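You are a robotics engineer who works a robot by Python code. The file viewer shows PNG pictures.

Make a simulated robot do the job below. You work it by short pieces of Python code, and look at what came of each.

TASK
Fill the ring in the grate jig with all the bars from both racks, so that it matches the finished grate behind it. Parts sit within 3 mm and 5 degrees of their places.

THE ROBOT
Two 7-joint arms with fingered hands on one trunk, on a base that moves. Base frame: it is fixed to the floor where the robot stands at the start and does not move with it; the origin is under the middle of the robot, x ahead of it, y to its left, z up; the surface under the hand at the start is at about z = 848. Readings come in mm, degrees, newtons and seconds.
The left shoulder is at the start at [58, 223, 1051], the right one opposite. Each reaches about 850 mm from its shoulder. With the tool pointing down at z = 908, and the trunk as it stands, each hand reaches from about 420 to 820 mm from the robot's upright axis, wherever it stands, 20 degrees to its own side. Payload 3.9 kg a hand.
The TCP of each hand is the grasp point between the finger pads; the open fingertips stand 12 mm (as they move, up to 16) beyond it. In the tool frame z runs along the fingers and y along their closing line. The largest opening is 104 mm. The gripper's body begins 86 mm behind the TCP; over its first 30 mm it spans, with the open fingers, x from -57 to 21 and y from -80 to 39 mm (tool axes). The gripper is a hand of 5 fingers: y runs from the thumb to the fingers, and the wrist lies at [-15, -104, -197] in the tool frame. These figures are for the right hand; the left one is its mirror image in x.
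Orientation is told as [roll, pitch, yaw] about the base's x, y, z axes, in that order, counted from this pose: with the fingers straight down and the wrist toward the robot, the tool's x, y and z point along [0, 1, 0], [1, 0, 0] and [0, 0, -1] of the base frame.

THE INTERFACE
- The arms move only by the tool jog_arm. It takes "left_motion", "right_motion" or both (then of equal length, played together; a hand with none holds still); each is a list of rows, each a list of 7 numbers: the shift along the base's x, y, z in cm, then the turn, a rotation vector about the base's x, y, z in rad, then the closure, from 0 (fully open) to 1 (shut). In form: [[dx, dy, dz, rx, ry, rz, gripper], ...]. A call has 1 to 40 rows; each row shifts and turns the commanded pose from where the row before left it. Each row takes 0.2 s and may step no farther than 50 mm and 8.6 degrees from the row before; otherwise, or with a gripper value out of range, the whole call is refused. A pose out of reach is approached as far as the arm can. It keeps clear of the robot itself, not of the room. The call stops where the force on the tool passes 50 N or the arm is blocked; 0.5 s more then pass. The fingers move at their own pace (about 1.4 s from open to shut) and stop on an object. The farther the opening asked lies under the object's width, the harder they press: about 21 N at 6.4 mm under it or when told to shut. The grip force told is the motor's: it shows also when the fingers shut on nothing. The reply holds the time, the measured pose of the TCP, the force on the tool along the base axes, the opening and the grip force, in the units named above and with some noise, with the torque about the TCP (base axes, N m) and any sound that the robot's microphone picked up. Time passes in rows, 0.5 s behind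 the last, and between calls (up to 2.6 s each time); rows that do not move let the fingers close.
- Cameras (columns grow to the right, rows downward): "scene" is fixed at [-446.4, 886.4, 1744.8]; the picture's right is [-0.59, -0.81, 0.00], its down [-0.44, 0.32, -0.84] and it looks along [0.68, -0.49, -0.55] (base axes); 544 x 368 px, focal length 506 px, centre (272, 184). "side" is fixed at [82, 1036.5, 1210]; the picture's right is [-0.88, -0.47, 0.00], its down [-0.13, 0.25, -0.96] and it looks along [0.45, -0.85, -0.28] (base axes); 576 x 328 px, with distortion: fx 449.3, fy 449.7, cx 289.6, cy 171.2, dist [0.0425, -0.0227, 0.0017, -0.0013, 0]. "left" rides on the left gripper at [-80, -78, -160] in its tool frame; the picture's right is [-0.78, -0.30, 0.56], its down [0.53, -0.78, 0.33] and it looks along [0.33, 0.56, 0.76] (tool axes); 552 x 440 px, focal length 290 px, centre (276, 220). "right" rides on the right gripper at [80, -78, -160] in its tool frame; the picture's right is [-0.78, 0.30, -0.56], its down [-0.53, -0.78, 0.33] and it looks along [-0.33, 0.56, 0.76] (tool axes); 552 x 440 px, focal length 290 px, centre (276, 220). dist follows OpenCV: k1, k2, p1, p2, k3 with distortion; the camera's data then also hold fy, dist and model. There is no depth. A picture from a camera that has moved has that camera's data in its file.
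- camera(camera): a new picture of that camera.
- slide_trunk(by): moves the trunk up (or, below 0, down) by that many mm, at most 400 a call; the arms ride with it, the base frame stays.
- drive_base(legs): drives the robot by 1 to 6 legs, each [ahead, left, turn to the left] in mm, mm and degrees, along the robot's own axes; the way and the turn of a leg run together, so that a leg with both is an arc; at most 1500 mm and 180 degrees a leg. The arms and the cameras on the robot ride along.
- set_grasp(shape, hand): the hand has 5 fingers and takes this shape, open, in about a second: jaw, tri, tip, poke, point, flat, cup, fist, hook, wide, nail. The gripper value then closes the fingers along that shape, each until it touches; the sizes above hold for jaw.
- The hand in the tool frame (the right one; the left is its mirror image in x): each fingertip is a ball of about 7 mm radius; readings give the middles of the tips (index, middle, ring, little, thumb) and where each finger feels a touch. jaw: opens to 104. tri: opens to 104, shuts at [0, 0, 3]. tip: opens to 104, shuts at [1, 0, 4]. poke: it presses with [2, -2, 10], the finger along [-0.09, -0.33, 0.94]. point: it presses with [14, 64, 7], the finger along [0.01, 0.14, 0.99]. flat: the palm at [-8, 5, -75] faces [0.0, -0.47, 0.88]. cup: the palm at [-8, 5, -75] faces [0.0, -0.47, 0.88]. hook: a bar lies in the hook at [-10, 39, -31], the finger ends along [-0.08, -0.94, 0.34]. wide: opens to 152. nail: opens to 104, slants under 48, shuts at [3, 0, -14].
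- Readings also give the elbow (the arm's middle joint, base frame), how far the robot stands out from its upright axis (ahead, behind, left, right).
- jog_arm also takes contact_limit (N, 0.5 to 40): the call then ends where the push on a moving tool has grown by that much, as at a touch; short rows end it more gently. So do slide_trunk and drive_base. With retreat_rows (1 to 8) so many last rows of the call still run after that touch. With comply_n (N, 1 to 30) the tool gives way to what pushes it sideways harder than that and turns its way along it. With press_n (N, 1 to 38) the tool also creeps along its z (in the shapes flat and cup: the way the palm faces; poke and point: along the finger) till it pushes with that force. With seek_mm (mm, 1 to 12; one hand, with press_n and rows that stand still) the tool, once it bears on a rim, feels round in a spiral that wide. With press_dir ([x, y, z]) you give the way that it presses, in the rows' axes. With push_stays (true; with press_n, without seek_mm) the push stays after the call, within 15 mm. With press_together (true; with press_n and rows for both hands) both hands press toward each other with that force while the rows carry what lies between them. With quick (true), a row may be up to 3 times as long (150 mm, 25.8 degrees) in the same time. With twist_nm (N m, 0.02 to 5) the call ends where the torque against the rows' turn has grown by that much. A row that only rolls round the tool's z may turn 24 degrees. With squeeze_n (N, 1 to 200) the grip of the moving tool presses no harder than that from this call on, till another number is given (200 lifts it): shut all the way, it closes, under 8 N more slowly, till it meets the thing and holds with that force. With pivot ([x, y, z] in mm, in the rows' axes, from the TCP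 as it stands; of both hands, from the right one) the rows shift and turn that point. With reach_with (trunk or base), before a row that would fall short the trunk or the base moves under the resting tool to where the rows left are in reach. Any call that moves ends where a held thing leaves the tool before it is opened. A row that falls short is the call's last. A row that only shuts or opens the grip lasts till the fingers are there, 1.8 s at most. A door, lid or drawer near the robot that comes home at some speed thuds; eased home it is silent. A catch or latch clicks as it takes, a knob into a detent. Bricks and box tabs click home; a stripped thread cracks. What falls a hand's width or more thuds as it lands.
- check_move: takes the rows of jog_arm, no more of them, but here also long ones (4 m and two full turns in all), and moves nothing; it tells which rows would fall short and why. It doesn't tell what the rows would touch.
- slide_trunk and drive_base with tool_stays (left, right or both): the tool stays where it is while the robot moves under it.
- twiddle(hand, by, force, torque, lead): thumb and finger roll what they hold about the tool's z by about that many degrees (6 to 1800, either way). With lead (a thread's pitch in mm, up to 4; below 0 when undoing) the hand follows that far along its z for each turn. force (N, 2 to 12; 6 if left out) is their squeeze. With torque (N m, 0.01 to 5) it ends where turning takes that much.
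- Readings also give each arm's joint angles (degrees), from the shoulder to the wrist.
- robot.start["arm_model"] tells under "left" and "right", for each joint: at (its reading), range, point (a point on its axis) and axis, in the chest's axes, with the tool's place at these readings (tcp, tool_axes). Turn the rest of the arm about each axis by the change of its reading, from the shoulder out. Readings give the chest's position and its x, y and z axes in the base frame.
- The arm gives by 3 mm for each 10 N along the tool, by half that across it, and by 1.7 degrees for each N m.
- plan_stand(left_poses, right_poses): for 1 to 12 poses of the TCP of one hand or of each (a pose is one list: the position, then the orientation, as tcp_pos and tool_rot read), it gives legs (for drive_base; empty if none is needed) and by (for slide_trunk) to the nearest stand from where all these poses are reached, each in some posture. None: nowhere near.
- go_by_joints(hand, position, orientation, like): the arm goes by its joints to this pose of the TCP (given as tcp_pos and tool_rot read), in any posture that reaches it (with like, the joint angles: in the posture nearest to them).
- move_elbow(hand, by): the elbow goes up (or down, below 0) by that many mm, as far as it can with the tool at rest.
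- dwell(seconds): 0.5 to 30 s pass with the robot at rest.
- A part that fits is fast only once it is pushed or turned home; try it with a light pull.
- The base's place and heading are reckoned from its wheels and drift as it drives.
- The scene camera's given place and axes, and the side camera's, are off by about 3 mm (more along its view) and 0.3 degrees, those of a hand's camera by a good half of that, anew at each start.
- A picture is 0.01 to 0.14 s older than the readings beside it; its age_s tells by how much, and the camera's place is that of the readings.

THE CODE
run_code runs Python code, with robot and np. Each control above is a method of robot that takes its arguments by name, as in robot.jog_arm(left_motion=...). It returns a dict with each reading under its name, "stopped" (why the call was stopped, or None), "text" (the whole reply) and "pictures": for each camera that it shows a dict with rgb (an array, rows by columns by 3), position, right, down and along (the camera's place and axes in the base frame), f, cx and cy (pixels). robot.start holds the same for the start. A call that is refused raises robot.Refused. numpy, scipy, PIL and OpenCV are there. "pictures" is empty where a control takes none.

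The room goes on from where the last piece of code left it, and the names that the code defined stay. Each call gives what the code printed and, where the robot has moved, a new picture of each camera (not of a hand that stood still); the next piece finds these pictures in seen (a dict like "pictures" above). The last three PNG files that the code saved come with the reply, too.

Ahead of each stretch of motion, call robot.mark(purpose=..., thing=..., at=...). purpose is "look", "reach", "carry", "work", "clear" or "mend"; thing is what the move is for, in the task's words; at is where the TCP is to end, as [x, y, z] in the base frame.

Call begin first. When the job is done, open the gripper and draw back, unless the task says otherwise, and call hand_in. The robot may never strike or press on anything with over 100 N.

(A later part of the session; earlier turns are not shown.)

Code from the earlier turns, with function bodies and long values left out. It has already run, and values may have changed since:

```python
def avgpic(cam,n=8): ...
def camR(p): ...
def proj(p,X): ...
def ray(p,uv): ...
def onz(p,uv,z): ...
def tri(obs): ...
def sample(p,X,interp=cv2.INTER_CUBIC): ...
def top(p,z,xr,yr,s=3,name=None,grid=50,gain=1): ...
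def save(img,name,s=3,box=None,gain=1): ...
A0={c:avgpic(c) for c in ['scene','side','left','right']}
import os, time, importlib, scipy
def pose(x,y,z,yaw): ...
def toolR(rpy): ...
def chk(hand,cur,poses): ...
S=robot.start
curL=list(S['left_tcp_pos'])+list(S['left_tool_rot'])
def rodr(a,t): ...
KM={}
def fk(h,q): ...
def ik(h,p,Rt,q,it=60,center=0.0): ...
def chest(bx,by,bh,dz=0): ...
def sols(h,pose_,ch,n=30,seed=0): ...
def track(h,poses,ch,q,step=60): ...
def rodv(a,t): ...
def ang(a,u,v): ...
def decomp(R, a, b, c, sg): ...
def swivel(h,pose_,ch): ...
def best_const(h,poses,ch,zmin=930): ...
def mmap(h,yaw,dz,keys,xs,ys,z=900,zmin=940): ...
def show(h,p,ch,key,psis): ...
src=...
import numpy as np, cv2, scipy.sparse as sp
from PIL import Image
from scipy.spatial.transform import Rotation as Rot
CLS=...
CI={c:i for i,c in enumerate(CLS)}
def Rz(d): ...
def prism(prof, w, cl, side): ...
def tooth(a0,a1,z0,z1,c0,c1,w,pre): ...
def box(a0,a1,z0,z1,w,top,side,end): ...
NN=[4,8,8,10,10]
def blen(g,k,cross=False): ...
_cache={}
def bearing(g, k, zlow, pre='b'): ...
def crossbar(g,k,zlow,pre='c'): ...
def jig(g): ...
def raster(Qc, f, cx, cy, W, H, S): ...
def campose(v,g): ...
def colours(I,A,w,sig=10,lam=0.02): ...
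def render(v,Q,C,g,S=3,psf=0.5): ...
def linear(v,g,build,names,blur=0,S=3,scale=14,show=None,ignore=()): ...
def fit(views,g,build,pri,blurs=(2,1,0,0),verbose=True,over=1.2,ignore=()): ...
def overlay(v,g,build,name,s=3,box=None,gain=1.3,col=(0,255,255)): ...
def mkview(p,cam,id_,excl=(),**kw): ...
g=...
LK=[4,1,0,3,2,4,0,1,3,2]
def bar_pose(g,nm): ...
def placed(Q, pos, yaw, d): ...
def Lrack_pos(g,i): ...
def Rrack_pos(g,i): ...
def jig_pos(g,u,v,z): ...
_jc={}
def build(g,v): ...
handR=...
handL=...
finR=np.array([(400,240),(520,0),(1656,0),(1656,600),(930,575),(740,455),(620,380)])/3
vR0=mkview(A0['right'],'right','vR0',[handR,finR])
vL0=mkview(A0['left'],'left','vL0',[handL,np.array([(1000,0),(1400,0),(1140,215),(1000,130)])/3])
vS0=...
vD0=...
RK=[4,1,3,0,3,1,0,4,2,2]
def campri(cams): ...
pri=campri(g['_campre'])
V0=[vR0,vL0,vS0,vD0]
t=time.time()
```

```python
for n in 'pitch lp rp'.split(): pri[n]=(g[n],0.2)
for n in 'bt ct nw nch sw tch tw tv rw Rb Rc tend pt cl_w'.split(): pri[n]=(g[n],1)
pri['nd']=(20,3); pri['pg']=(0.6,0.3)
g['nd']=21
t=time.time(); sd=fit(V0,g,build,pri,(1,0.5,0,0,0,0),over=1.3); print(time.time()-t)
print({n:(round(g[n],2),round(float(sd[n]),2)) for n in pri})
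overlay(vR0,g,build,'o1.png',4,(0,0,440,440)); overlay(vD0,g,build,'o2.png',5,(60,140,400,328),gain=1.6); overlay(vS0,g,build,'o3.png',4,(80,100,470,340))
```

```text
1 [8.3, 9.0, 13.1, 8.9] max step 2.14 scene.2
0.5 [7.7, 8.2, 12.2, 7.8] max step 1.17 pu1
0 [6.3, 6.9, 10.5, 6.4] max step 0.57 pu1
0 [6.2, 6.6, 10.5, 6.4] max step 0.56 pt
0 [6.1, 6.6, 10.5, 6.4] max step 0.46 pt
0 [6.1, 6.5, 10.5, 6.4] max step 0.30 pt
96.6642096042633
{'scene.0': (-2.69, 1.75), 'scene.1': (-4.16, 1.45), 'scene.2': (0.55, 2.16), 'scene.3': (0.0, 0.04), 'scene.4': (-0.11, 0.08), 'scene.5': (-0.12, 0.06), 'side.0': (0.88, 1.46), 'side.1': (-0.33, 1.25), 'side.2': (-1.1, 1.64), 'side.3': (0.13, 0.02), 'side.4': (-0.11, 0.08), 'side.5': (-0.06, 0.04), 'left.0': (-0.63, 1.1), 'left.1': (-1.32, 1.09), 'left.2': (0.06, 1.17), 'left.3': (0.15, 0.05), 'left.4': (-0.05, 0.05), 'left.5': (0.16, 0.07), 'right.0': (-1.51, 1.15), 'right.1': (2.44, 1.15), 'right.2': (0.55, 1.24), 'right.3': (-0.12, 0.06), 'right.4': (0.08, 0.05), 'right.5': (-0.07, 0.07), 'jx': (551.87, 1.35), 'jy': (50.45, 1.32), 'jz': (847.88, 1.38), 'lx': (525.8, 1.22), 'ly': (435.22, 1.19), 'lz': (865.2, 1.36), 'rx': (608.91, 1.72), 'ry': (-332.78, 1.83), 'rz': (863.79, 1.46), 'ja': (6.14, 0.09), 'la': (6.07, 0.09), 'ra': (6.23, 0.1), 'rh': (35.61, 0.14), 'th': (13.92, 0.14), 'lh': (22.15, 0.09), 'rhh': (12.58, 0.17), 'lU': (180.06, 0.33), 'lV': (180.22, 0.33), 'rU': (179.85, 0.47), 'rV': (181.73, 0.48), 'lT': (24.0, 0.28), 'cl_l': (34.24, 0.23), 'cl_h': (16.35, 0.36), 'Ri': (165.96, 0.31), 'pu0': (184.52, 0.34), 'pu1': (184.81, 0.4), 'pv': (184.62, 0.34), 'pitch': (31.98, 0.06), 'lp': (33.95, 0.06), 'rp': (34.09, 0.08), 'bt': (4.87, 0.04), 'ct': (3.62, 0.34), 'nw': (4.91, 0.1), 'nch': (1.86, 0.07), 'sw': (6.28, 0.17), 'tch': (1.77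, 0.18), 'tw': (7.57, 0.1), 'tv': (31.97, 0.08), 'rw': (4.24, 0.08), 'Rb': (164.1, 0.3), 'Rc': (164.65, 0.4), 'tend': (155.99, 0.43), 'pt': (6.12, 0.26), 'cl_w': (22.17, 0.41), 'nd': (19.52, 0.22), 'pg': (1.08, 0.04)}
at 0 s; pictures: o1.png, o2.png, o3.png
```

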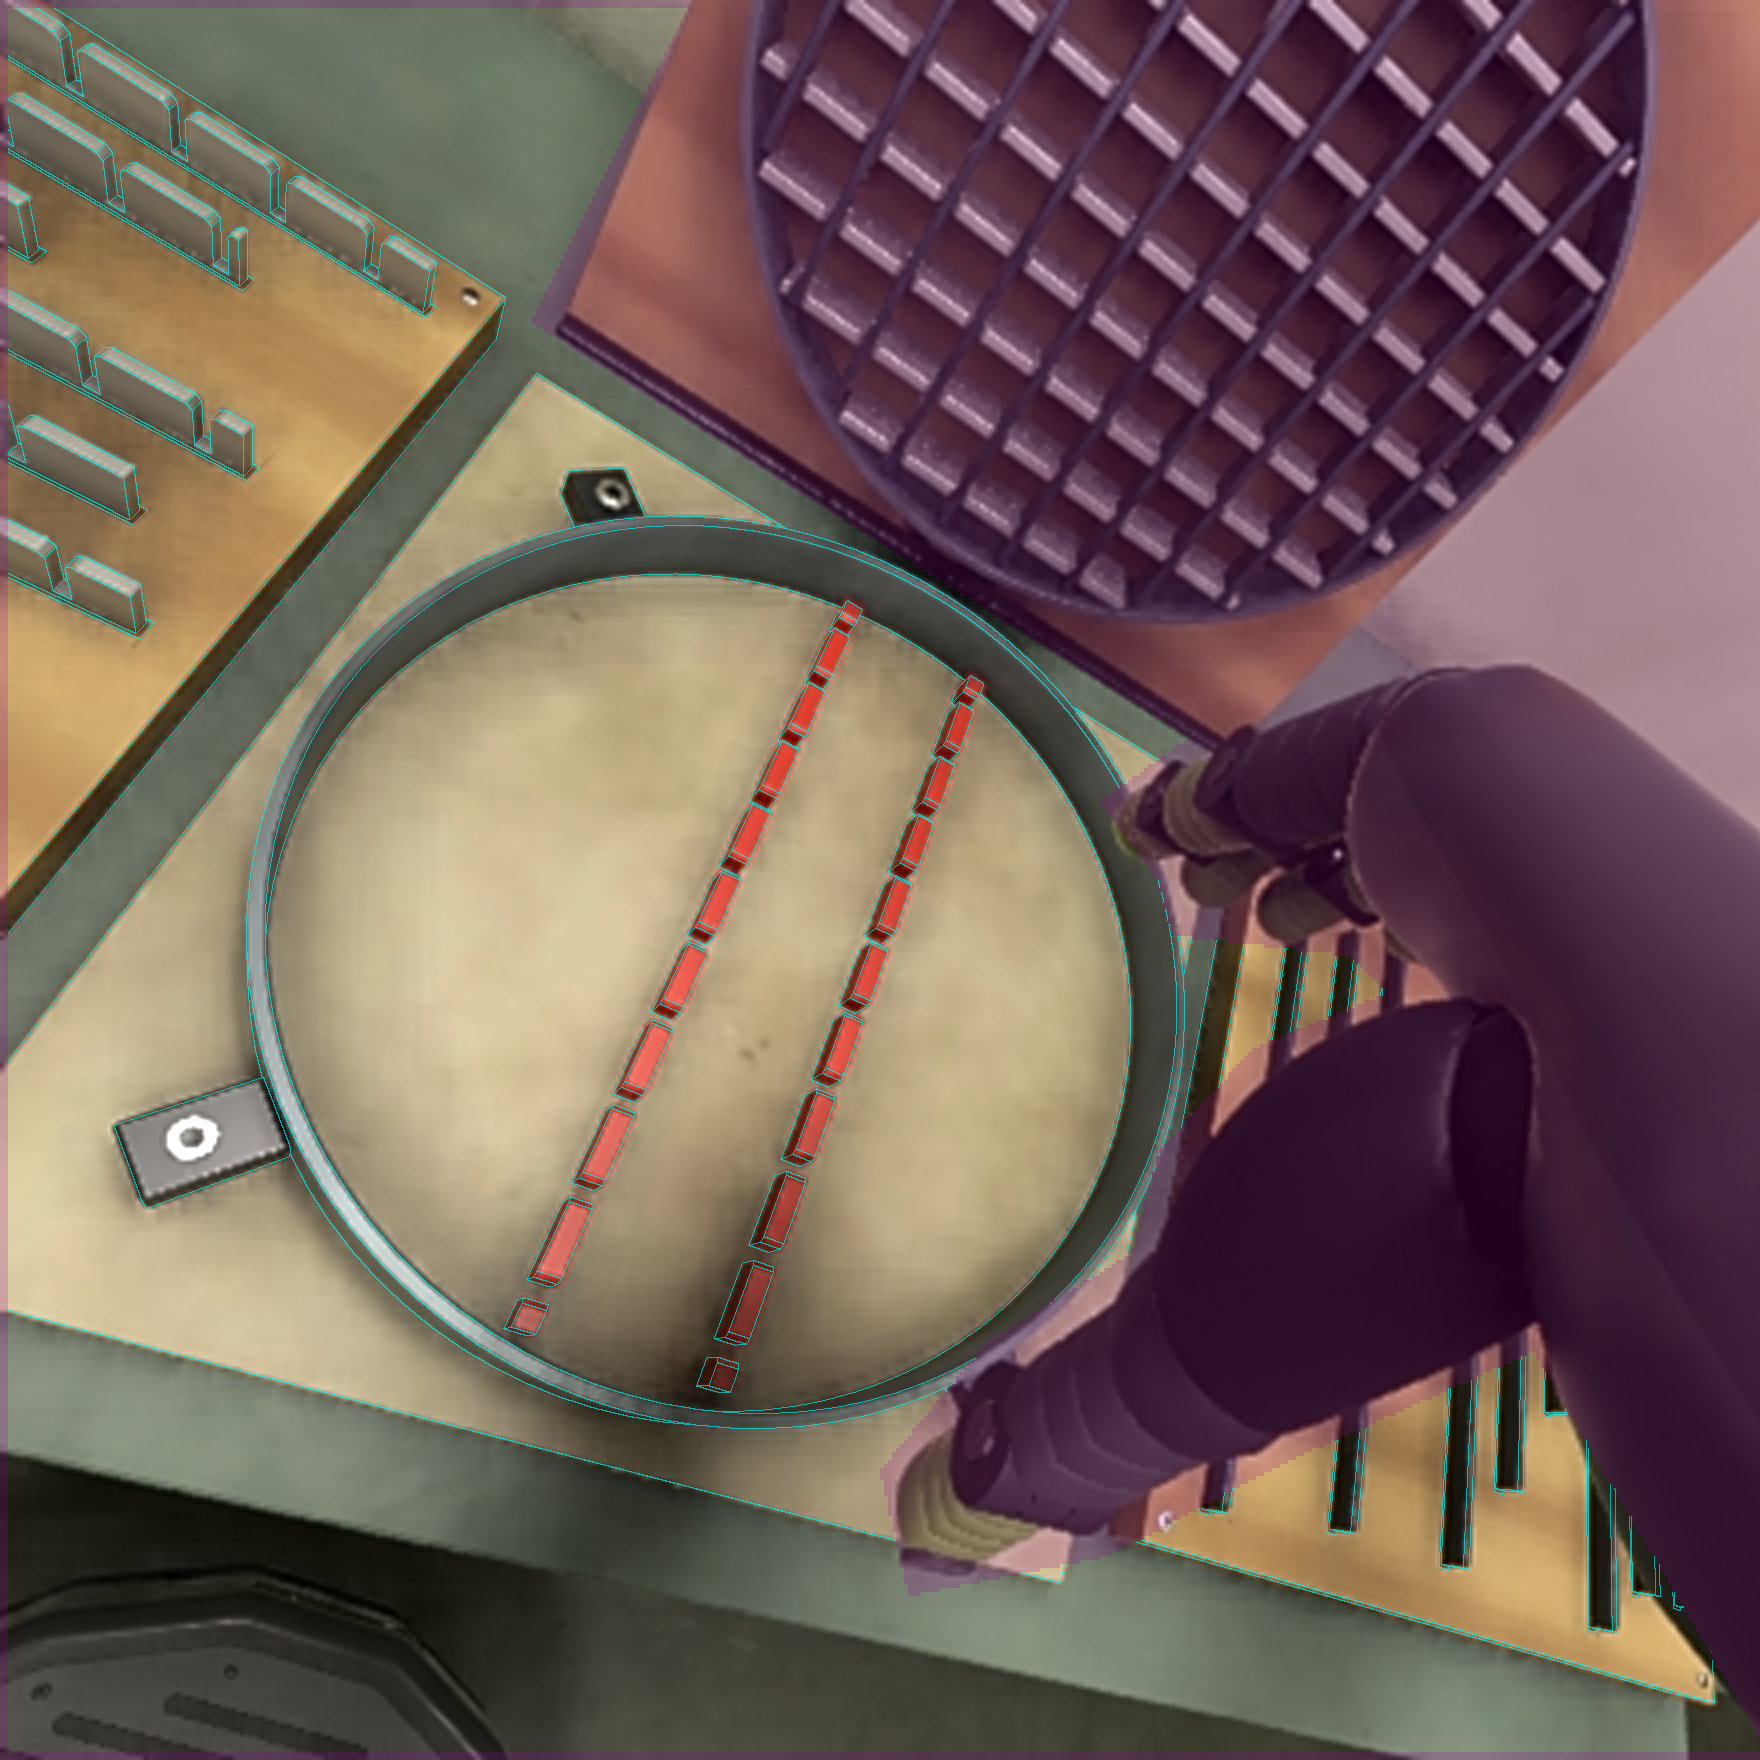

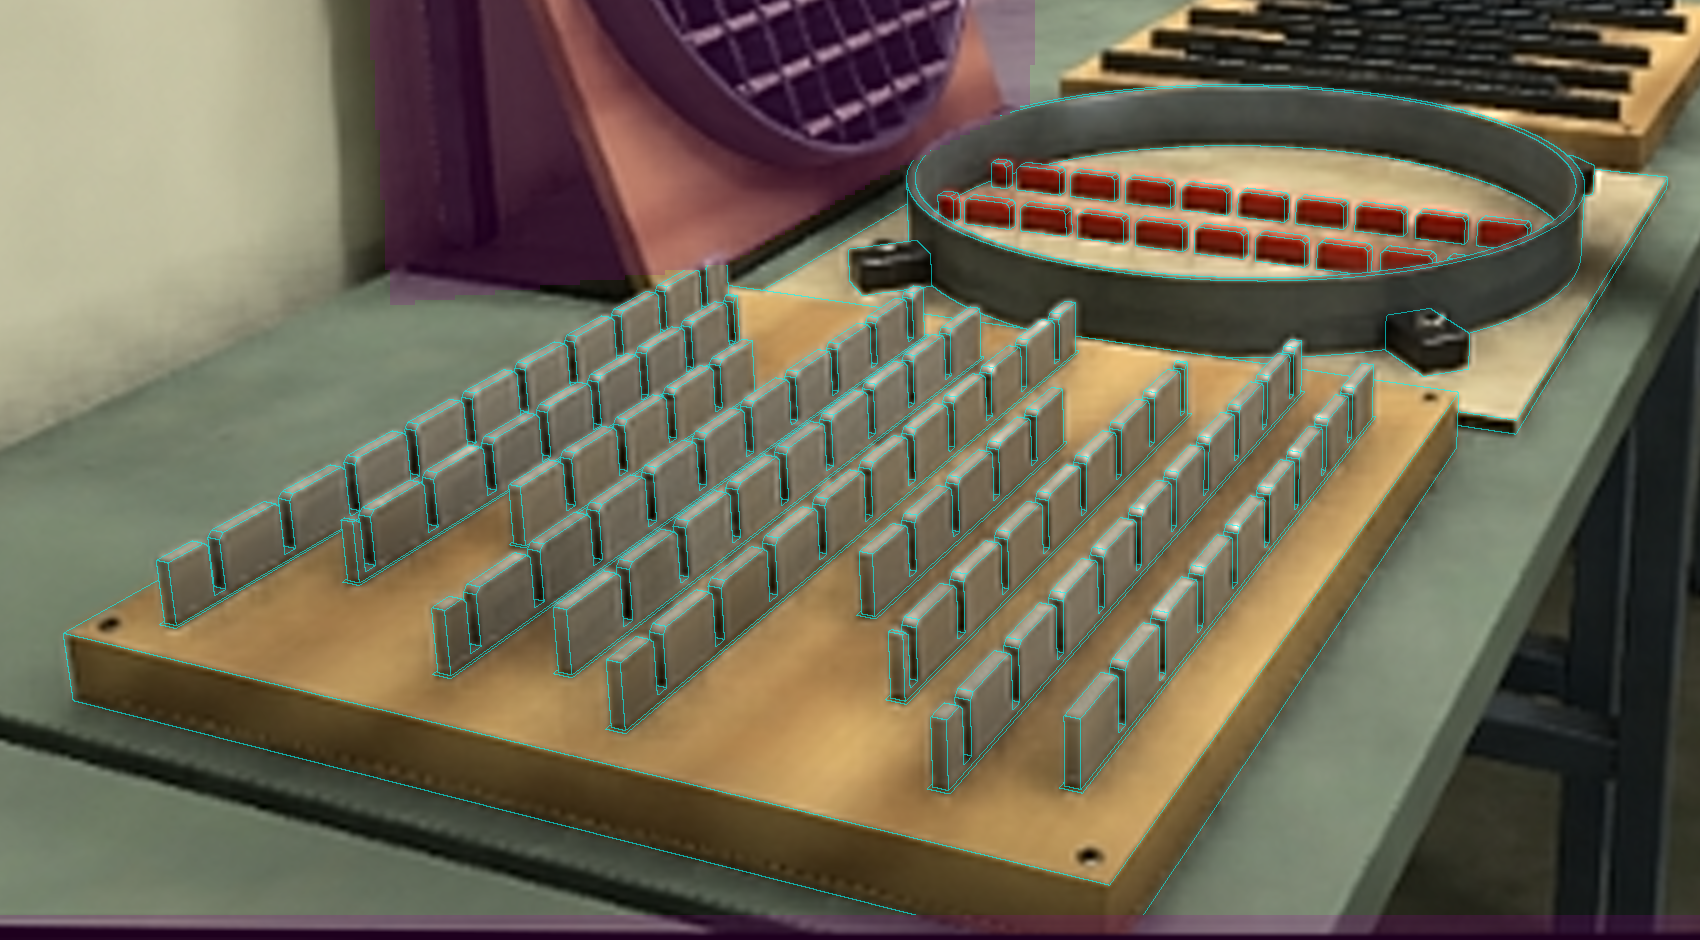

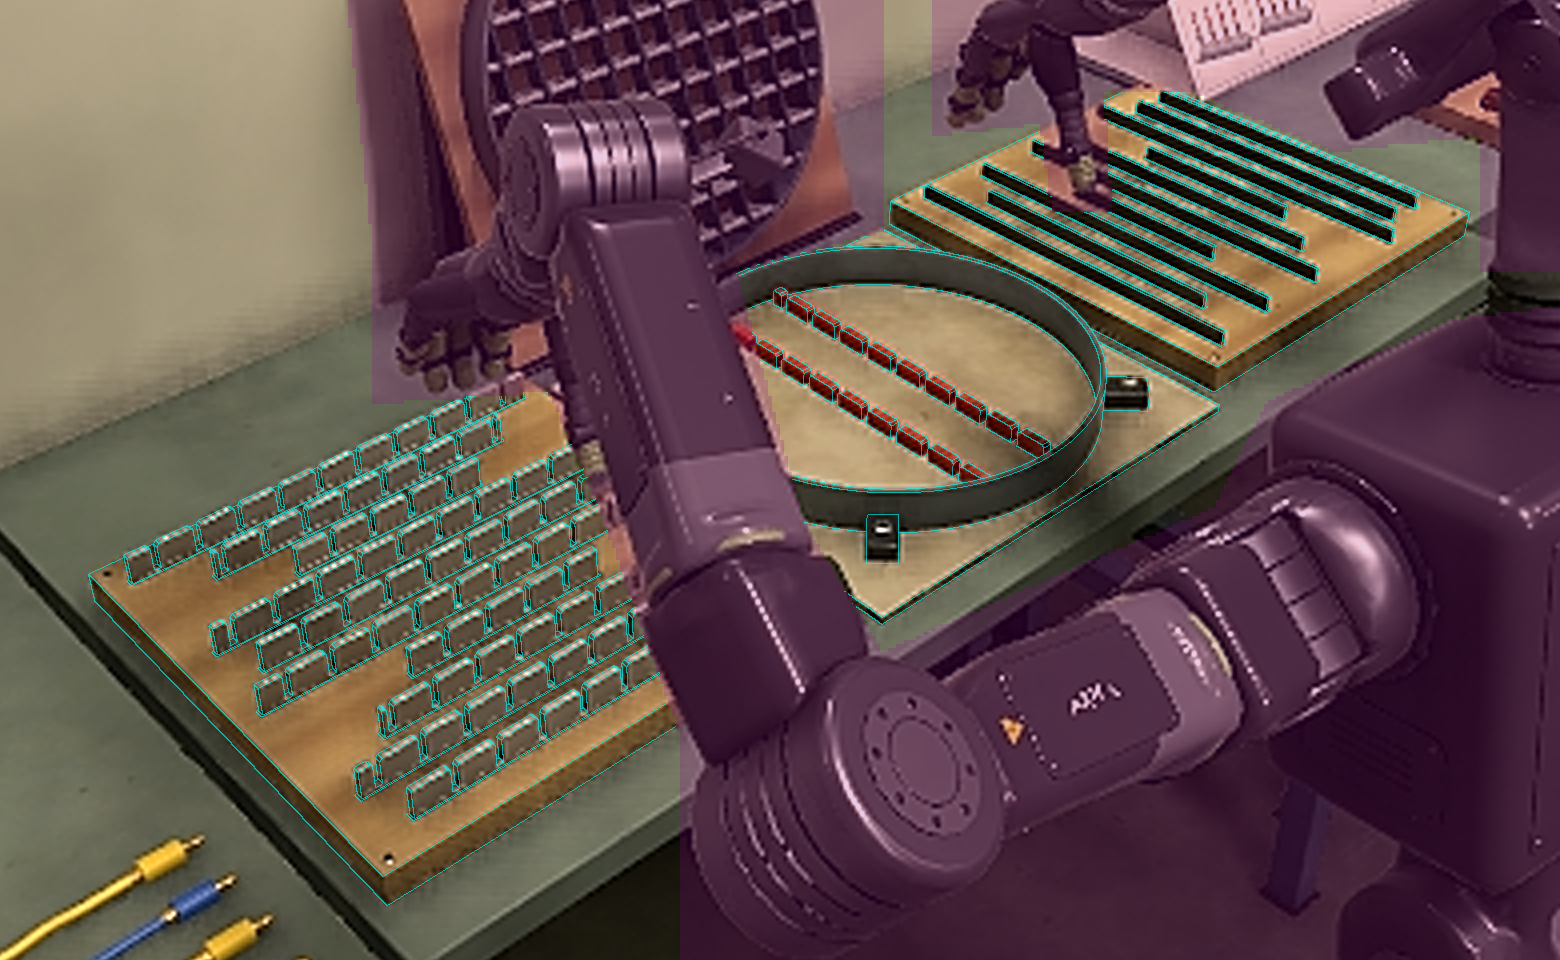

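```python
def corr(v,g):
    R,p=campose(v,g); return dict(position=p,right=R[0],down=R[1],along=R[2],f=v['f'],cx=v['cx'],cy=v['cy'],rgb=v['I'])
cS,cD,cL,cR=[corr(v,g) for v in (vS0,vD0,vL0,vR0)]
cD=dict(cD,dist=A0['side']['dist'],fy=A0['side']['fy'])
def tojig(X): return (np.asarray(X)-[g['jx'],g['jy'],g['jz']])@Rz(g['ja'])
TL=tri([(cS,np.array([172.5,68.1])),(cD,np.array([128.75,34.25]))]); TR=tri([(cS,np.array([267.75,41.5])),(cD,np.array([217,35.75])),(cR,np.array([1450,30])/3)])
BL=tri([(cR,np.array([428,237])/3),(cL,np.array([1135,197])/3)])
for a in (TL,TR,BL): print(np.round(tojig(a[0]),1),a[1])
n=np.cross(TR[0]-TL[0],BL[0]-TL[0]); n/=np.linalg.norm(n); n*=-np.sign(n[0]); print(n@Rz(g['ja']))
# lowest point of the sample ring's front rim, from the right camera
for uv in [(730,415),(700,385),(780,448),(850,467)]:
    d=ray(cR,np.array(uv)/3); t=((TL[0]+36*n-cR['position'])@n)/(d@n); print(np.round(tojig(cR['position']+t*d),1))
print('sign',tri([(cS,np.array([1072,155])/3),(cR,np.array([1583,605])/3)]), onz(cS,np.array([1140,375])/3,842),onz(cS,np.array([1310,295])/3,842))
print('table front edge',tojig(onz(cS,np.array([[555,1035],[900,835]])/3,842)))
im=(np.clip(A0['scene']['rgb']/255,0,1)**0.5*255); save(im,'g1.png',4,(170,170,544,368))
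im=(np.clip(A0['side']['rgb']/255,0,1)**0.5*255); save(im,'g2.png',4,(300,0,576,328))
im=(np.clip(A0['right']['rgb']/255,0,1)**0.5*255); save(im,'g3.png',4,(0,300,300,440))
```

```text
[363.4 187.3 372.2] [array([0.1, 0.1]), array([-0.1, -0.1])]
[ 360.9 -187.8  372.6] [array([-0.1,  0.2]), array([-0.1, -0.2]), array([0.3, 0.3])]
[2.225e+02 1.877e+02 1.000e-01] [array([-0.,  0.]), array([-0., -0.])]
[-0.93517428  0.00649114  0.35412842]
[197.5  -2.4  39.3]
[199.6  22.1  44.4]
[197.3 -39.2  39.5]
[202.6 -82.3  54.2]
sign (array([ 934.05178731, -533.16614423, 1100.06082449]), [array([-0.1, -0. ]), array([0. , 0.2])]) [ 776.09282134 -538.00180136  842.        ] [ 813.01629093 -935.14199417  842.        ]
table front edge [[-221.50435358  581.87372722   -5.88184734]
 [-243.88854158  246.08087337   -5.88184734]]
at 0 s; pictures: g1.png, g2.png, g3.png
```

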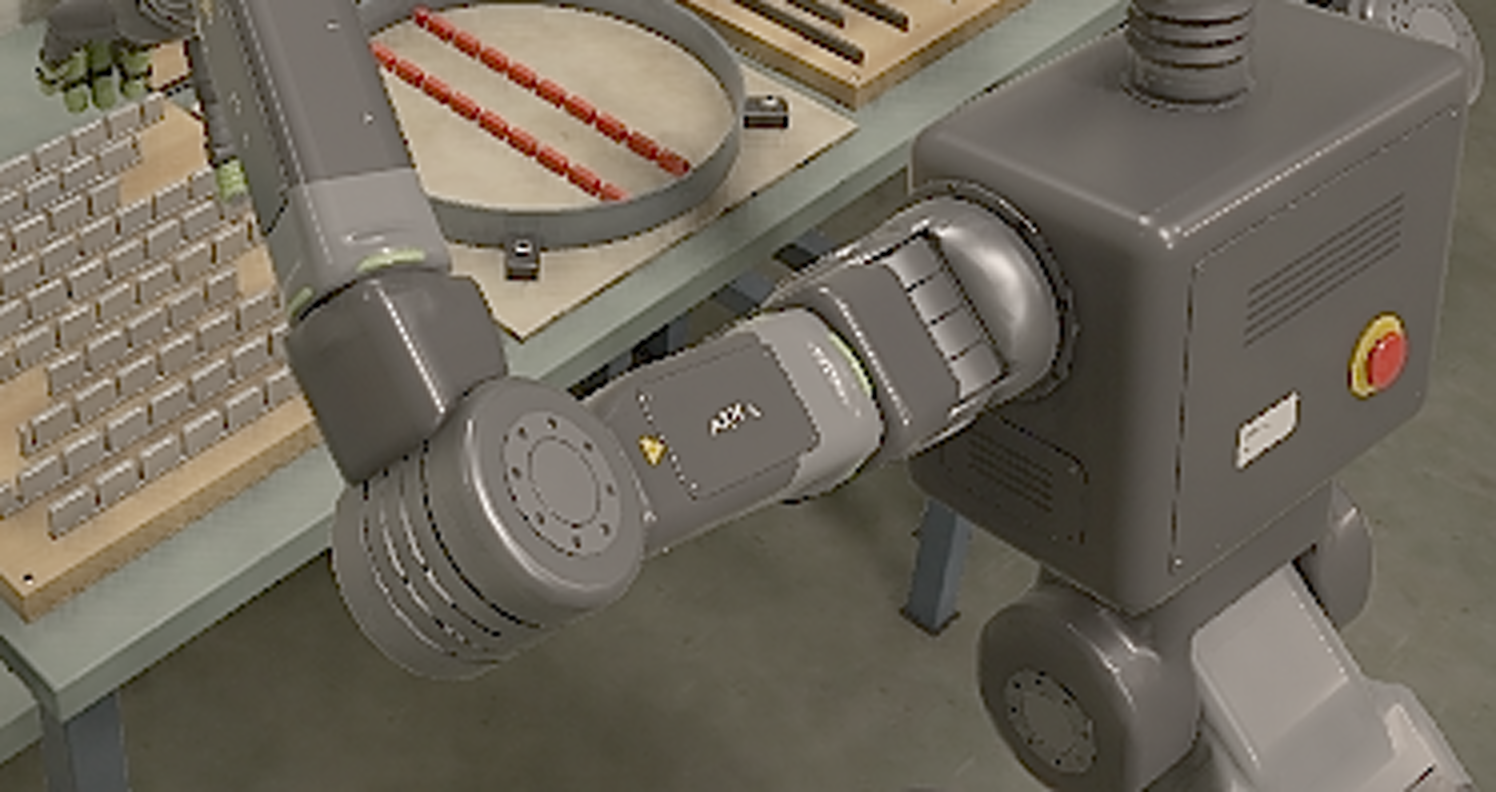

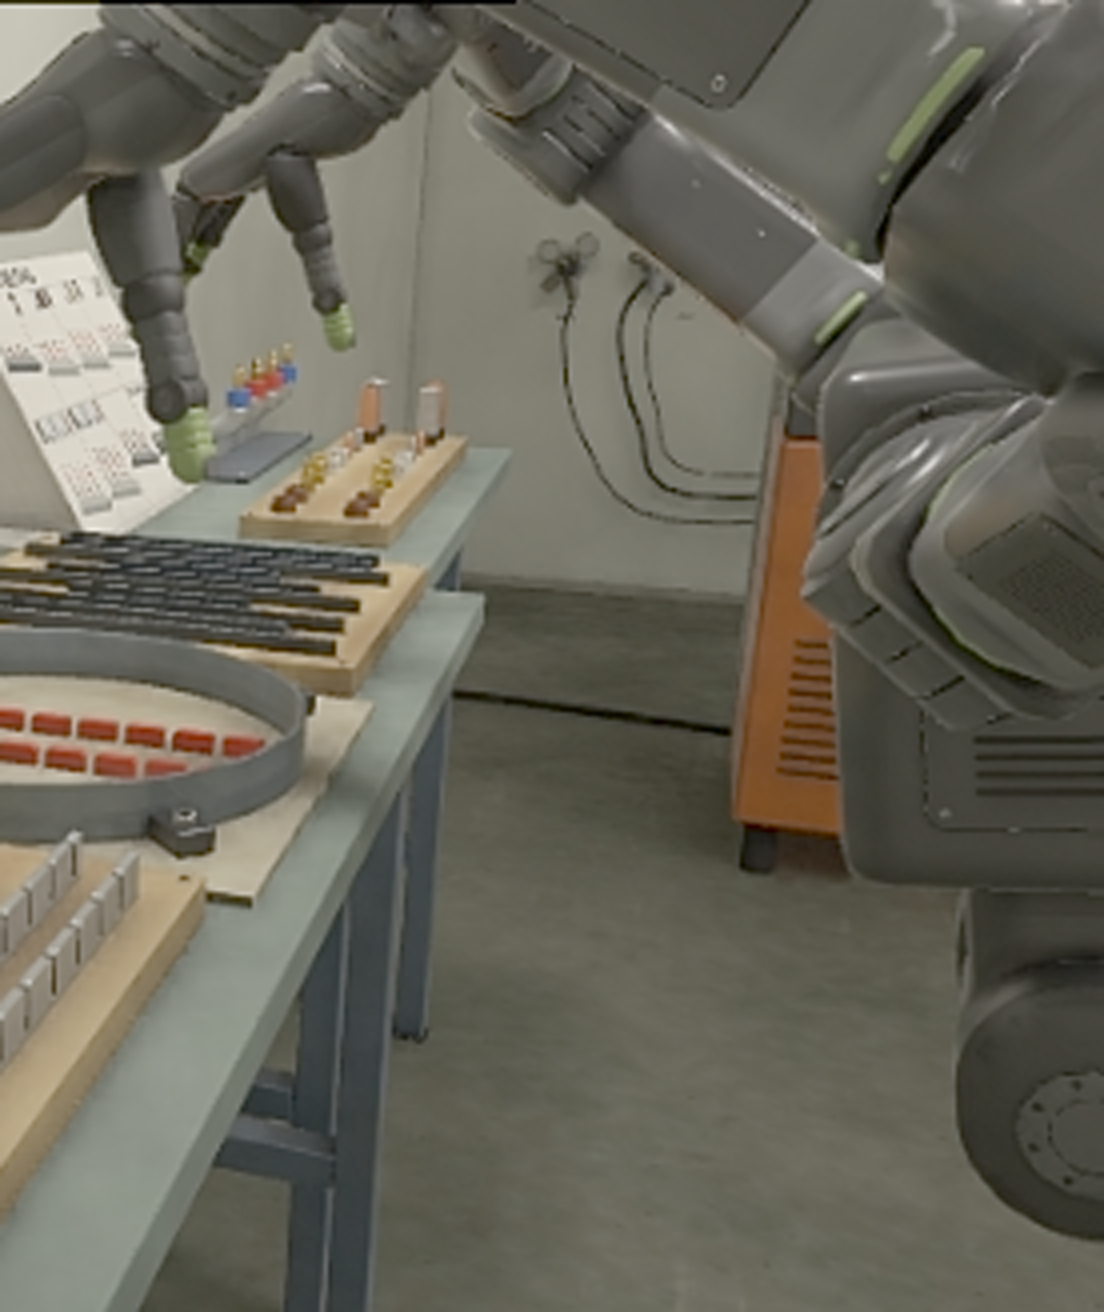

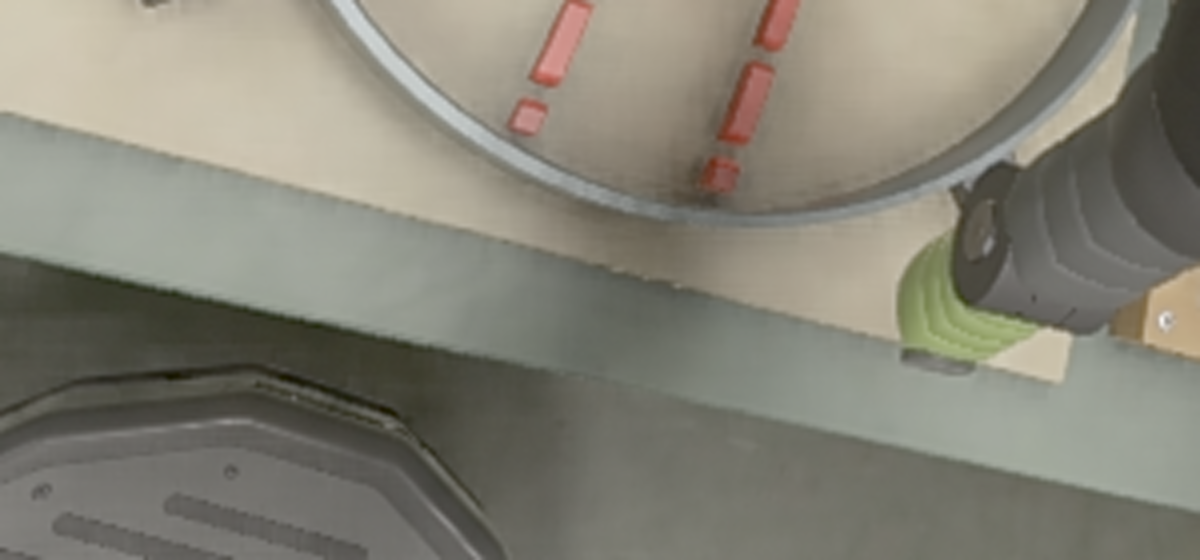

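```python
def short(t): return t.split('\n')[0][:230]
YA=6.1
for nm,path in [('far first',[pose(610,443,950,YA),pose(610,443,880,YA),pose(610,443,930,YA),pose(695,66,930,YA),pose(695,66,872,YA)]),
 ('farthest first',[pose(678,451,950,YA),pose(678,451,880,YA),pose(678,451,930,YA),pose(568,52,930,YA),pose(568,52,872,YA)]),
 ('low first',[pose(420,440,930,YA),pose(610,443,930,YA),pose(610,443,880,YA),pose(610,443,930,YA),pose(695,66,930,YA),pose(695,66,872,YA)]),
 ('via inside',[pose(600,350,1000,YA),pose(610,443,880,YA),pose(610,443,930,YA),pose(695,66,930,YA),pose(695,66,872,YA)])]:
    print(nm,short(chk('left',curL,path)))
mmap('right',-83.9,0,[(-1,1)],range(650,350,-50),range(225,-550,-75))
mmap('right',-83.9,150,[(-1,1)],range(650,350,-50),range(225,-550,-75))
```

```text
far first left hand would fall short: row 4, 5 (row 4: joint 1, 2 at its end (1 is at the shoulder); short by 122.0 mm and 0.0 degrees; another posture of the arm reaches the last pose; with reach_with the robot looks for a place from which
farthest first left hand would fall short: row 4, 5 (row 4: joint 1, 2 at its end (1 is at the shoulder); short by 70.0 mm and 0.0 degrees; another posture of the arm reaches the last pose; with reach_with the robot looks for a place from which 
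low first every row is in reach
via inside left hand would fall short: row 4, 5 (row 4: joint 1, 2 at its end (1 is at the shoulder); short by 122.0 mm and 0.0 degrees; another posture of the arm reaches the last pose; with reach_with the robot looks for a place from which
right yaw -83.9 dz 0 [(-1, 1)]
           225      150       75        0      -75     -150     -225     -300     -375     -450     -525
  650        .        .        .        .   10/128   17/136   19/128   20/124   22/116   26/112   29/104
  600        .        .        .    6/128   16/140   17/136   19/128   18/124   21/116   22/108   26/104
  550        .        .   -2/116   10/140   17/140   18/136   18/128   17/119   17/116   20/108   22/100
  500        .        .    2/132   13/140   19/144   19/136   18/128   16/119   16/112   16/104   18/ 96
  450        .   -8/112    5/132   14/144   21/144   20/136   17/128   16/119   12/112   12/100   15/ 92
  400        .   -6/119    6/132   15/144   22/144   20/136   17/128   13/119   10/108    8/ 96   14/-148
right yaw -83.9 dz 150 [(-1, 1)]
           225      150       75        0      -75     -150     -225     -300     -375     -450     -525
  650        .        .        .        .    9/ 88   23/124   26/119   28/116   31/112   35/108   35/ 92
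  600        .        .        .    6/ 88   18/124   23/124   24/119   26/116   28/112   32/108   36/104
  550        .        .   -4/ 88   12/116   21/128   22/124   23/119   24/116   25/112   28/108   33/104
  500        .        .    3/104   14/124   21/128   21/124   21/119   22/116   22/112   25/104   30/100
  450        .   -9/ 84    5/112   16/124   21/128   21/124   20/119   19/116   20/108   24/104   29/100
  400        .   -6/ 92    6/112   16/124   22/128   21/124   19/119   16/116   18/108   19/100   25/ 96
at 0 s; pictures: scene, side
```

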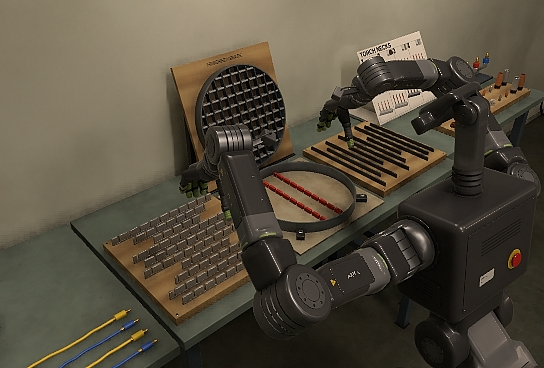

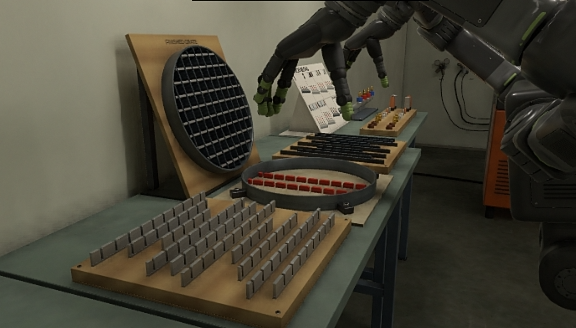

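```python
def LR(i,z): p=Lrack_pos(g,i); return pose(p[0],p[1],z,YA)
def JS(s,z): p=jig_pos(g,(4.5-s)*32,0,0); return pose(p[0],p[1],z,YA)
def cyc(i,s,via=None):
    m=[] if via is None else [pose(via,240,930,YA)]
    return [LR(i,925),LR(i,880),LR(i,925)]+m+[JS(s,925),JS(s,870),JS(s,925)]+m
pre=[pose(440,440,960,YA)]
for nm,path in [('5,5',cyc(5,5)),('5,5 8,6 9,7',cyc(5,5)+cyc(8,6,470)+cyc(9,7,460)),('5,5 7,8 6,9',cyc(5,5)+cyc(7,8,460)+cyc(6,9,460)),('5,5 0,4 2,0',cyc(5,5)+cyc(0,4)+cyc(2,0)[:-1]),('6,9 0,4',cyc(6,9,460)+cyc(0,4)+cyc(2,0)[:-1]),
   ('straight 9,7 6,9',cyc(5,5)+cyc(9,7)+cyc(6,9))]:
    try: print(nm,':',short(chk('left',curL,pre+path)))
    except robot.Refused as e: print(nm,e)
for pr in [[],[pose(420,450,1000,YA)],[pose(440,440,1000,YA)],[pose(460,440,1000,YA)],[pose(480,440,980,YA)]]:
    print(pr,short(chk('left',curL,pr+cyc(5,5))))
```

```text
5,5 : left hand would fall short: row 5, 7 (row 5: the arm would meet the other arm; short by 8.0 mm and 0.0 degrees; the last pose is in reach with the trunk moved by 50.0 mm; with reach_with the robot looks for a place from which the 
5,5 8,6 9,7 : left hand would fall short: row 5, 7, 12, 13, 14, 20, 21, 22 (row 5: the arm would meet the other arm; short by 8.0 mm and 0.0 degrees; another posture of the arm reaches the last pose; with reach_with the robot looks for a place 
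5,5 7,8 6,9 : left hand would fall short: row 5, 7, 12, 13, 14 (row 5: the arm would meet the other arm; short by 8.0 mm and 0.0 degrees; another posture of the arm reaches the last pose; with reach_with the robot looks for a place from which t
5,5 0,4 2,0 : left hand would fall short: row 5, 7, 8, 11, 12, 13 (row 5: the arm would meet the other arm; short by 8.0 mm and 0.0 degrees; another posture of the arm reaches the last pose; with reach_with the robot looks for a place from whic
6,9 0,4 : left hand would fall short: row 13, 14, 15 (row 13: the arm would meet the other arm; short by 41.0 mm and 0.0 degrees; another posture of the arm reaches the last pose; with reach_with the robot looks for a place from which the r
straight 9,7 6,9 : left hand would fall short: row 5, 7, 11, 12, 13 (row 5: the arm would meet the other arm; short by 8.0 mm and 0.0 degrees; another posture of the arm reaches the last pose; with reach_with the robot looks for a place from which t
[] left hand would fall short: row 4, 5, 6 (row 4: joint 1, 2 at its end (1 is at the shoulder); short by 47.0 mm and 0.0 degrees; the last pose is in reach with the trunk moved by 50.0 mm; with reach_with the robot looks for a place
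[[420, 450, 1000, 0, 0, 6.1]] left hand would fall short: row 5, 7 (row 5: the arm would meet the other arm; short by 8.0 mm and 0.0 degrees; the last pose is in reach with the trunk moved by 50.0 mm; with reach_with the robot looks for a place from which the 
[[440, 440, 1000, 0, 0, 6.1]] left hand would fall short: row 5, 6, 7 (row 5: joint 1, 2 at its end (1 is at the shoulder); short by 49.0 mm and 0.0 degrees; the last pose is in reach with the trunk moved by 50.0 mm; with reach_with the robot looks for a place
[[460, 440, 1000, 0, 0, 6.1]] left hand would fall short: row 5, 6, 7 (row 5: joint 1, 2 at its end (1 is at the shoulder); short by 49.0 mm and 0.0 degrees; the last pose is in reach with the trunk moved by 50.0 mm; with reach_with the robot looks for a place
[[480, 440, 980, 0, 0, 6.1]] left hand would fall short: row 5, 6, 7 (row 5: joint 1, 2 at its end (1 is at the shoulder); short by 49.0 mm and 0.0 degrees; the last pose is in reach with the trunk moved by 50.0 mm; with reach_with the robot looks for a place
at 0 s; pictures: scene, side
```

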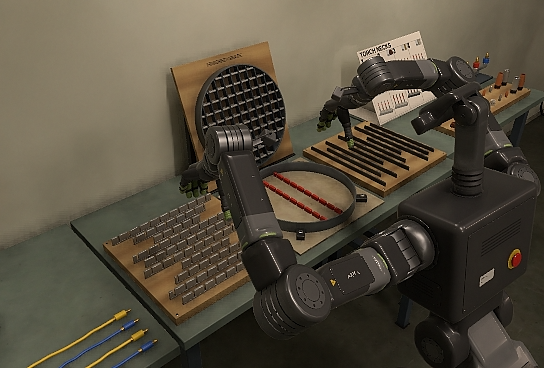

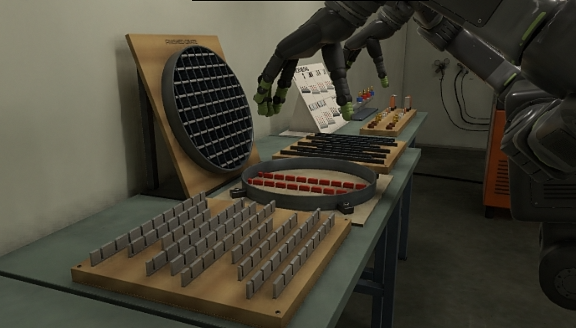

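```python
import re
def rel(p,st):
    bx,by,bh,dz=st; q=Rz(-bh)@(np.array(p[:3],float)-[bx,by,dz]); return list(q)+[p[3],p[4],p[5]-bh]
def rows_of(cur,poses):
    rows=[]; p=np.array(cur[:3],float); R=toolR(cur[3:])
    for q in poses:
        R2=toolR(q[3:]); rows.append(list((np.array(q[:3])-p)/10)+list(Rot.from_matrix(R2@R.T).as_rotvec())+[0.8]); p=np.array(q[:3],float); R=R2
    return rows
def simL(path,st):
    lr=rows_of(curL,[rel(p,st) for p in path]); rr=[[0,-35,0,0,0,0,0]]+[[0]*7]*(len(lr)-1)
    t=robot.check_move(left_motion=lr,right_motion=rr)['text'].split('\n')[0]
    return 'ok' if 'every row' in t else re.sub(r' \(1 is at the shoulder\)| hand would fall short','',t)[:75]
tests={'near':[pose(420,440,940,YA)]+cyc(5,5)+cyc(9,7,460)+cyc(6,9,460),'far':[pose(420,440,940,YA)]+cyc(5,5)+cyc(0,4)+cyc(2,0)[:-1],'mix':[pose(420,440,940,YA)]+cyc(7,8,460)+cyc(4,2)+cyc(3,3)}
t=time.time()
for st in [(0,0,0,0),(0,0,0,100),(0,0,0,200),(-50,0,0,0),(-50,0,0,100),(0,50,0,100),(50,0,0,150),(0,-50,0,150)]:
    print(st,[simL(tests[k],st) for k in tests])
print(time.time()-t)
```

```text
(0, 0, 0, 0) ['ok', 'ok', 'ok']
(0, 0, 0, 100) ['ok', 'ok', 'ok']
(0, 0, 0, 200) ['ok', 'ok', 'ok']
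(-50, 0, 0, 0) ['ok', 'ok', 'ok']
(-50, 0, 0, 100) ['ok', 'ok', 'ok']
(0, 50, 0, 100) ['ok', 'ok', 'ok']
(50, 0, 0, 150) ['ok', 'ok', 'ok']
(0, -50, 0, 150) ['ok', 'ok', 'ok']
15.005125522613525
at 0 s; pictures: scene, side
```

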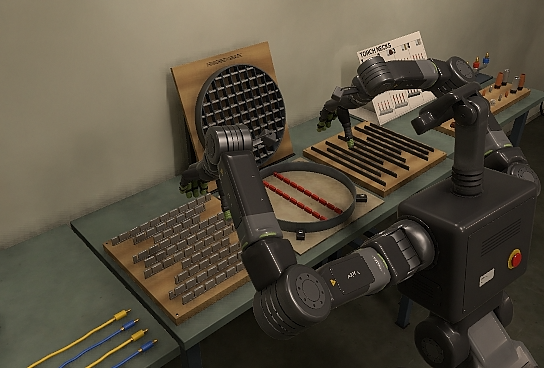

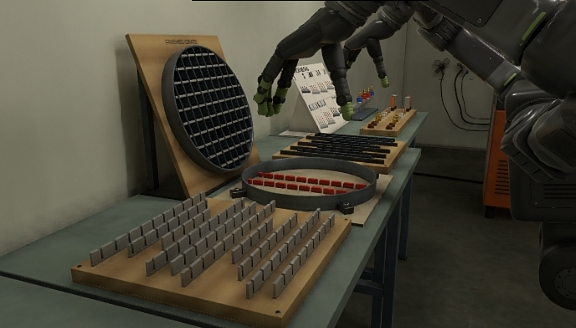

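```python
for dz in [0,100]:
  ch=chest(0,0,0,dz); tgt=pose(480,-300,1020,96.1); s=swivel('right',tgt,ch)
  for key in [(-1,-1),(-1,1)]:
    for ps in [72,88]:
        q1=s[key][0][int((ps+180)/4)]; q0=KM['right']['q0']
        pts=np.array([ch[1]@fk('right',q0+(q1-q0)*t)[0]+ch[0] for t in np.linspace(0,1,9)])
        a,b=pts[0],pts[-1]; d=(b-a)/np.linalg.norm(b-a); dev=np.linalg.norm((pts-a)-np.outer((pts-a)@d,d),axis=1).max()
        print(dz,key,ps,np.round(q1),'dev %.0f'%dev,np.round(pts[1:-1:2]).tolist())
```

```text
0 (-1, -1) 72 [113.  58. -79.  79. 129. -99. -63.] dev 359 [[372.0, 107.0, 1133.0], [435.0, 98.0, 1376.0], [693.0, -155.0, 1338.0], [618.0, -287.0, 1055.0]]
0 (-1, -1) 88 [ 131.   58. -107.   79.  140.  -92.  -71.] dev 347 [[375.0, 98.0, 1121.0], [439.0, 112.0, 1340.0], [694.0, -141.0, 1323.0], [615.0, -300.0, 1051.0]]
0 (-1, 1) 72 [113.  58. -79.  79. -51.  99. 117.] dev 83 [[459.0, 18.0, 1116.0], [516.0, -56.0, 1109.0], [541.0, -166.0, 1074.0], [508.0, -265.0, 1032.0]]
0 (-1, 1) 88 [ 131.   58. -107.   79.  -40.   92.  109.] dev 78 [[460.0, 13.0, 1111.0], [515.0, -66.0, 1100.0], [537.0, -176.0, 1069.0], [505.0, -270.0, 1031.0]]
100 (-1, -1) 72 [ 93.  61. -68.  86. 121. -92. -67.] dev 343 [[372.0, 103.0, 1223.0], [437.0, 91.0, 1440.0], [701.0, -148.0, 1372.0], [623.0, -286.0, 1065.0]]
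100 (-1, -1) 88 [ 115.   62. -100.   86.  132.  -83.  -74.] dev 327 [[376.0, 92.0, 1212.0], [436.0, 105.0, 1403.0], [696.0, -128.0, 1360.0], [621.0, -296.0, 1064.0]]
100 (-1, 1) 72 [ 93.  61. -68.  86. -59.  92. 113.] dev 90 [[460.0, 21.0, 1206.0], [520.0, -48.0, 1176.0], [549.0, -157.0, 1113.0], [513.0, -261.0, 1043.0]]
100 (-1, 1) 88 [ 115.   62. -100.   86.  -48.   83.  106.] dev 87 [[462.0, 15.0, 1203.0], [521.0, -60.0, 1170.0], [546.0, -169.0, 1111.0], [511.0, -267.0, 1045.0]]
at 0 s; pictures: none, as the robot has not moved
```

```python
def RR(i,z): p=Rrack_pos(g,i); return pose(p[0],p[1],z,YA+90)
def CS(s,z): p=jig_pos(g,0,(4.5-s)*32,0); return pose(p[0],p[1],z,YA+90)
Rg=[RR(9,872),RR(9,925),RR(0,872),CS(0,880),CS(0,925),CS(3,880),CS(6,880),CS(9,925)]
res=[]
for dz in [0,100,200]:
  for bx in [75,125,175]:
    for by in [-50,0,50,100]:
      for bh in [-20,-10,0,6,15]:
        r=best_const('right',Rg,chest(bx,by,bh,dz),960)
        if r:
            for k in [(-1,1),(-1,-1)]: res.append((round(r[k][0]),round(r[k][1]),round(r[k][2]),k,dz,bx,by,bh))
for key in [(-1,1),(-1,-1)]:
    for dz in [0,100,200]:
        for x in sorted([a for a in res if a[3]==key and a[4]==dz],key=lambda a:-a[1]-a[0])[:4]: print(x)
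for p in Rg: show('right',p,chest(125,0,0,100),(-1,1),[72,96,120])
```

```text
(16, 16, 104, (-1, 1), 0, 75, -50, 6)
(14, 11, 108, (-1, 1), 0, 125, -50, 0)
(12, 12, 104, (-1, 1), 0, 75, -50, 0)
(14, 10, 108, (-1, 1), 0, 125, 0, 0)
(19, 19, 108, (-1, 1), 100, 75, -50, 6)
(19, 13, 116, (-1, 1), 100, 125, 0, 0)
(22, 9, 60, (-1, 1), 100, 75, -50, 15)
(16, 15, 112, (-1, 1), 100, 75, 0, 6)
(22, 16, 116, (-1, 1), 200, 75, -50, 15)
(18, 18, 84, (-1, 1), 200, 75, -50, 6)
(19, 16, 116, (-1, 1), 200, 125, 0, 0)
(20, 12, 60, (-1, 1), 200, 125, 0, 6)
(18, 18, 92, (-1, -1), 0, 125, -50, 6)
(17, 17, 84, (-1, -1), 0, 175, -50, 6)
(16, 16, 104, (-1, -1), 0, 75, -50, 6)
(16, 16, 96, (-1, -1), 0, 175, 0, 0)
(25, 25, 88, (-1, -1), 100, 125, -50, 15)
(25, 24, 100, (-1, -1), 100, 175, 0, 0)
(24, 24, 96, (-1, -1), 100, 75, -50, 15)
(23, 23, 88, (-1, -1), 100, 125, -50, 6)
(31, 31, 92, (-1, -1), 200, 125, -50, 15)
(30, 30, 96, (-1, -1), 200, 75, -50, 15)
(29, 29, 100, (-1, -1), 200, 125, 0, 15)
(27, 27, 100, (-1, -1), 200, 125, 0, 6)
[np.float64(625.5562632982596), np.float64(-485.2687303222309), 872] 72:78 56 -63 43 -69 100 70 z1087 | 96:93 58 -99 43 -47 93 65 z1128 | 120:107 54 -132 43 -25 87 58 z1165
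[np.float64(625.5562632982596), np.float64(-485.2687303222309), 925] 72:85 59 -68 46 -66 104 74 z1113 | 96:103 59 -105 46 -45 96 69 z1157 | 120:117 54 -139 46 -23 90 61 z1197
[np.float64(592.2665245697124), np.float64(-180.29549214021674), 872] 72:68 50 -61 97 -77 75 121 z1044 | 96:96 53 -100 97 -59 57 114 z1134 | 120:119 45 -134 97 -33 44 98 z1220
[np.float64(536.4738394293158), np.float64(193.6203790639542), 880] 72:77 0 -76 83 -102 64 161 z1033 | 96:93 0 -95 83 -85 48 162 z1111 | 120:107 -3 -113 83 -62 32 155 z1189
[np.float64(536.4738394293158), np.float64(193.6203790639542), 925] 72:81 -1 -73 84 -99 68 163 z1055 | 96:97 0 -92 84 -82 51 164 z1135 | 120:112 -2 -110 84 -60 35 156 z1215
[np.float64(546.7375977871885), np.float64(98.17062650077989), 880] 72:76 15 -74 95 -98 66 157 z1027 | 96:93 16 -96 95 -83 47 158 z1116 | 120:110 11 -117 95 -60 30 149 z1204
[np.float64(557.0013561450611), np.float64(2.720873937605596), 880] 72:74 29 -70 102 -92 68 149 z1029 | 96:94 31 -97 102 -76 48 147 z1123 | 120:114 25 -122 102 -52 31 134 z1215
[np.float64(567.2651145029338), np.float64(-92.72887862556871), 925] 72:76 43 -64 105 -80 73 140 z1059 | 96:102 46 -98 105 -64 54 133 z1157 | 120:124 38 -129 105 -39 39 117 z1252
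at 0 s; pictures: none, as the robot has not moved
```

```python
LOG=[]
def brief(r,h):
    return '%s t=%.1f stop=%s pos=%s rot=%s F=%s T=%s gap=%s grip=%s q=%s'%(h,r['time'],r['stopped'],r[h+'_tcp_pos'],r[h+'_tool_rot'],r[h+'_contact_force'],r[h+'_torque'],r[h+'_finger_gap'],r[h+'_grip_force'],np.round(r[h+'_joint angles']).astype(int).tolist())
robot.mark(purpose='reach',thing='bars in the left rack',at=list(S['left_tcp_pos']))
r=robot.slide_trunk(by=100,tool_stays='both'); LOG.append(r); print(r['text'])
ch=(np.array(r['chest position']),np.array(r['chest axes']).T)
tgt=pose(480,-290,1020,96.1); s=swivel('right',tgt,ch); qR=s[(-1,1)][0][int((88+180)/4)]; print(np.round(qR))
```

```text
time: 2.1
left_tcp_pos: [359.4, 461.5, 1111.9]
left_tool_rot: [-0.2, 0.1, 0.1]
left_contact_force: [0.7, 0.6, -0.3]
left_torque: [0.02, -0.01, 0.02]
left_finger_gap: 103.5
left_grip_force: 0.1
left_shape: jaw
left_fingertips: [[-6.1, 58.0, 3.8], [11.0, 58.5, 4.4], [28.3, 60.3, -0.2], [43.3, 57.2, -19.6], [0.1, -59.3, 2.9]]
left_joint angles: [50.7, 107.9, -28.1, 114.9, 99.8, -67.9, 17.0]
left_elbow: [-32.2, 538.4, 1232.2]
right_tcp_pos: [434.9, 39.5, 1115.0]
right_tool_rot: [-0.2, 0.0, -0.1]
right_contact_force: [0.7, -0.7, 0.8]
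right_torque: [-0.02, 0.0, 0.03]
right_finger_gap: 103.7
right_grip_force: 0.0
right_shape: jaw
right_fingertips: [[6.1, 58.8, 2.6], [-10.7, 59.1, 3.7], [-28.1, 59.2, -0.4], [-43.0, 56.6, -19.7], [0.2, -59.0, 2.2]]
right_joint angles: [119.0, 13.5, -89.4, 103.7, -100.6, 90.6, -89.9]
right_elbow: [313.7, -279.6, 1301.9]
trunk travel left (down, up): [-275.0, 116.0]
robot x, y, heading: [0.9, -1.2, -0.2]
stands out: [510.0, 382.0, 609.0, 328.0]
chest position: [-15.8, 2.5, 1159.9]
chest axes: [[0.9987, -0.0001, -0.0504], [0.0, 1.0, -0.0021], [0.0504, 0.0021, 0.9987]]
[101.  56. -92.  78. -51.  85. 106.]
at 2 s; pictures: scene, side
```

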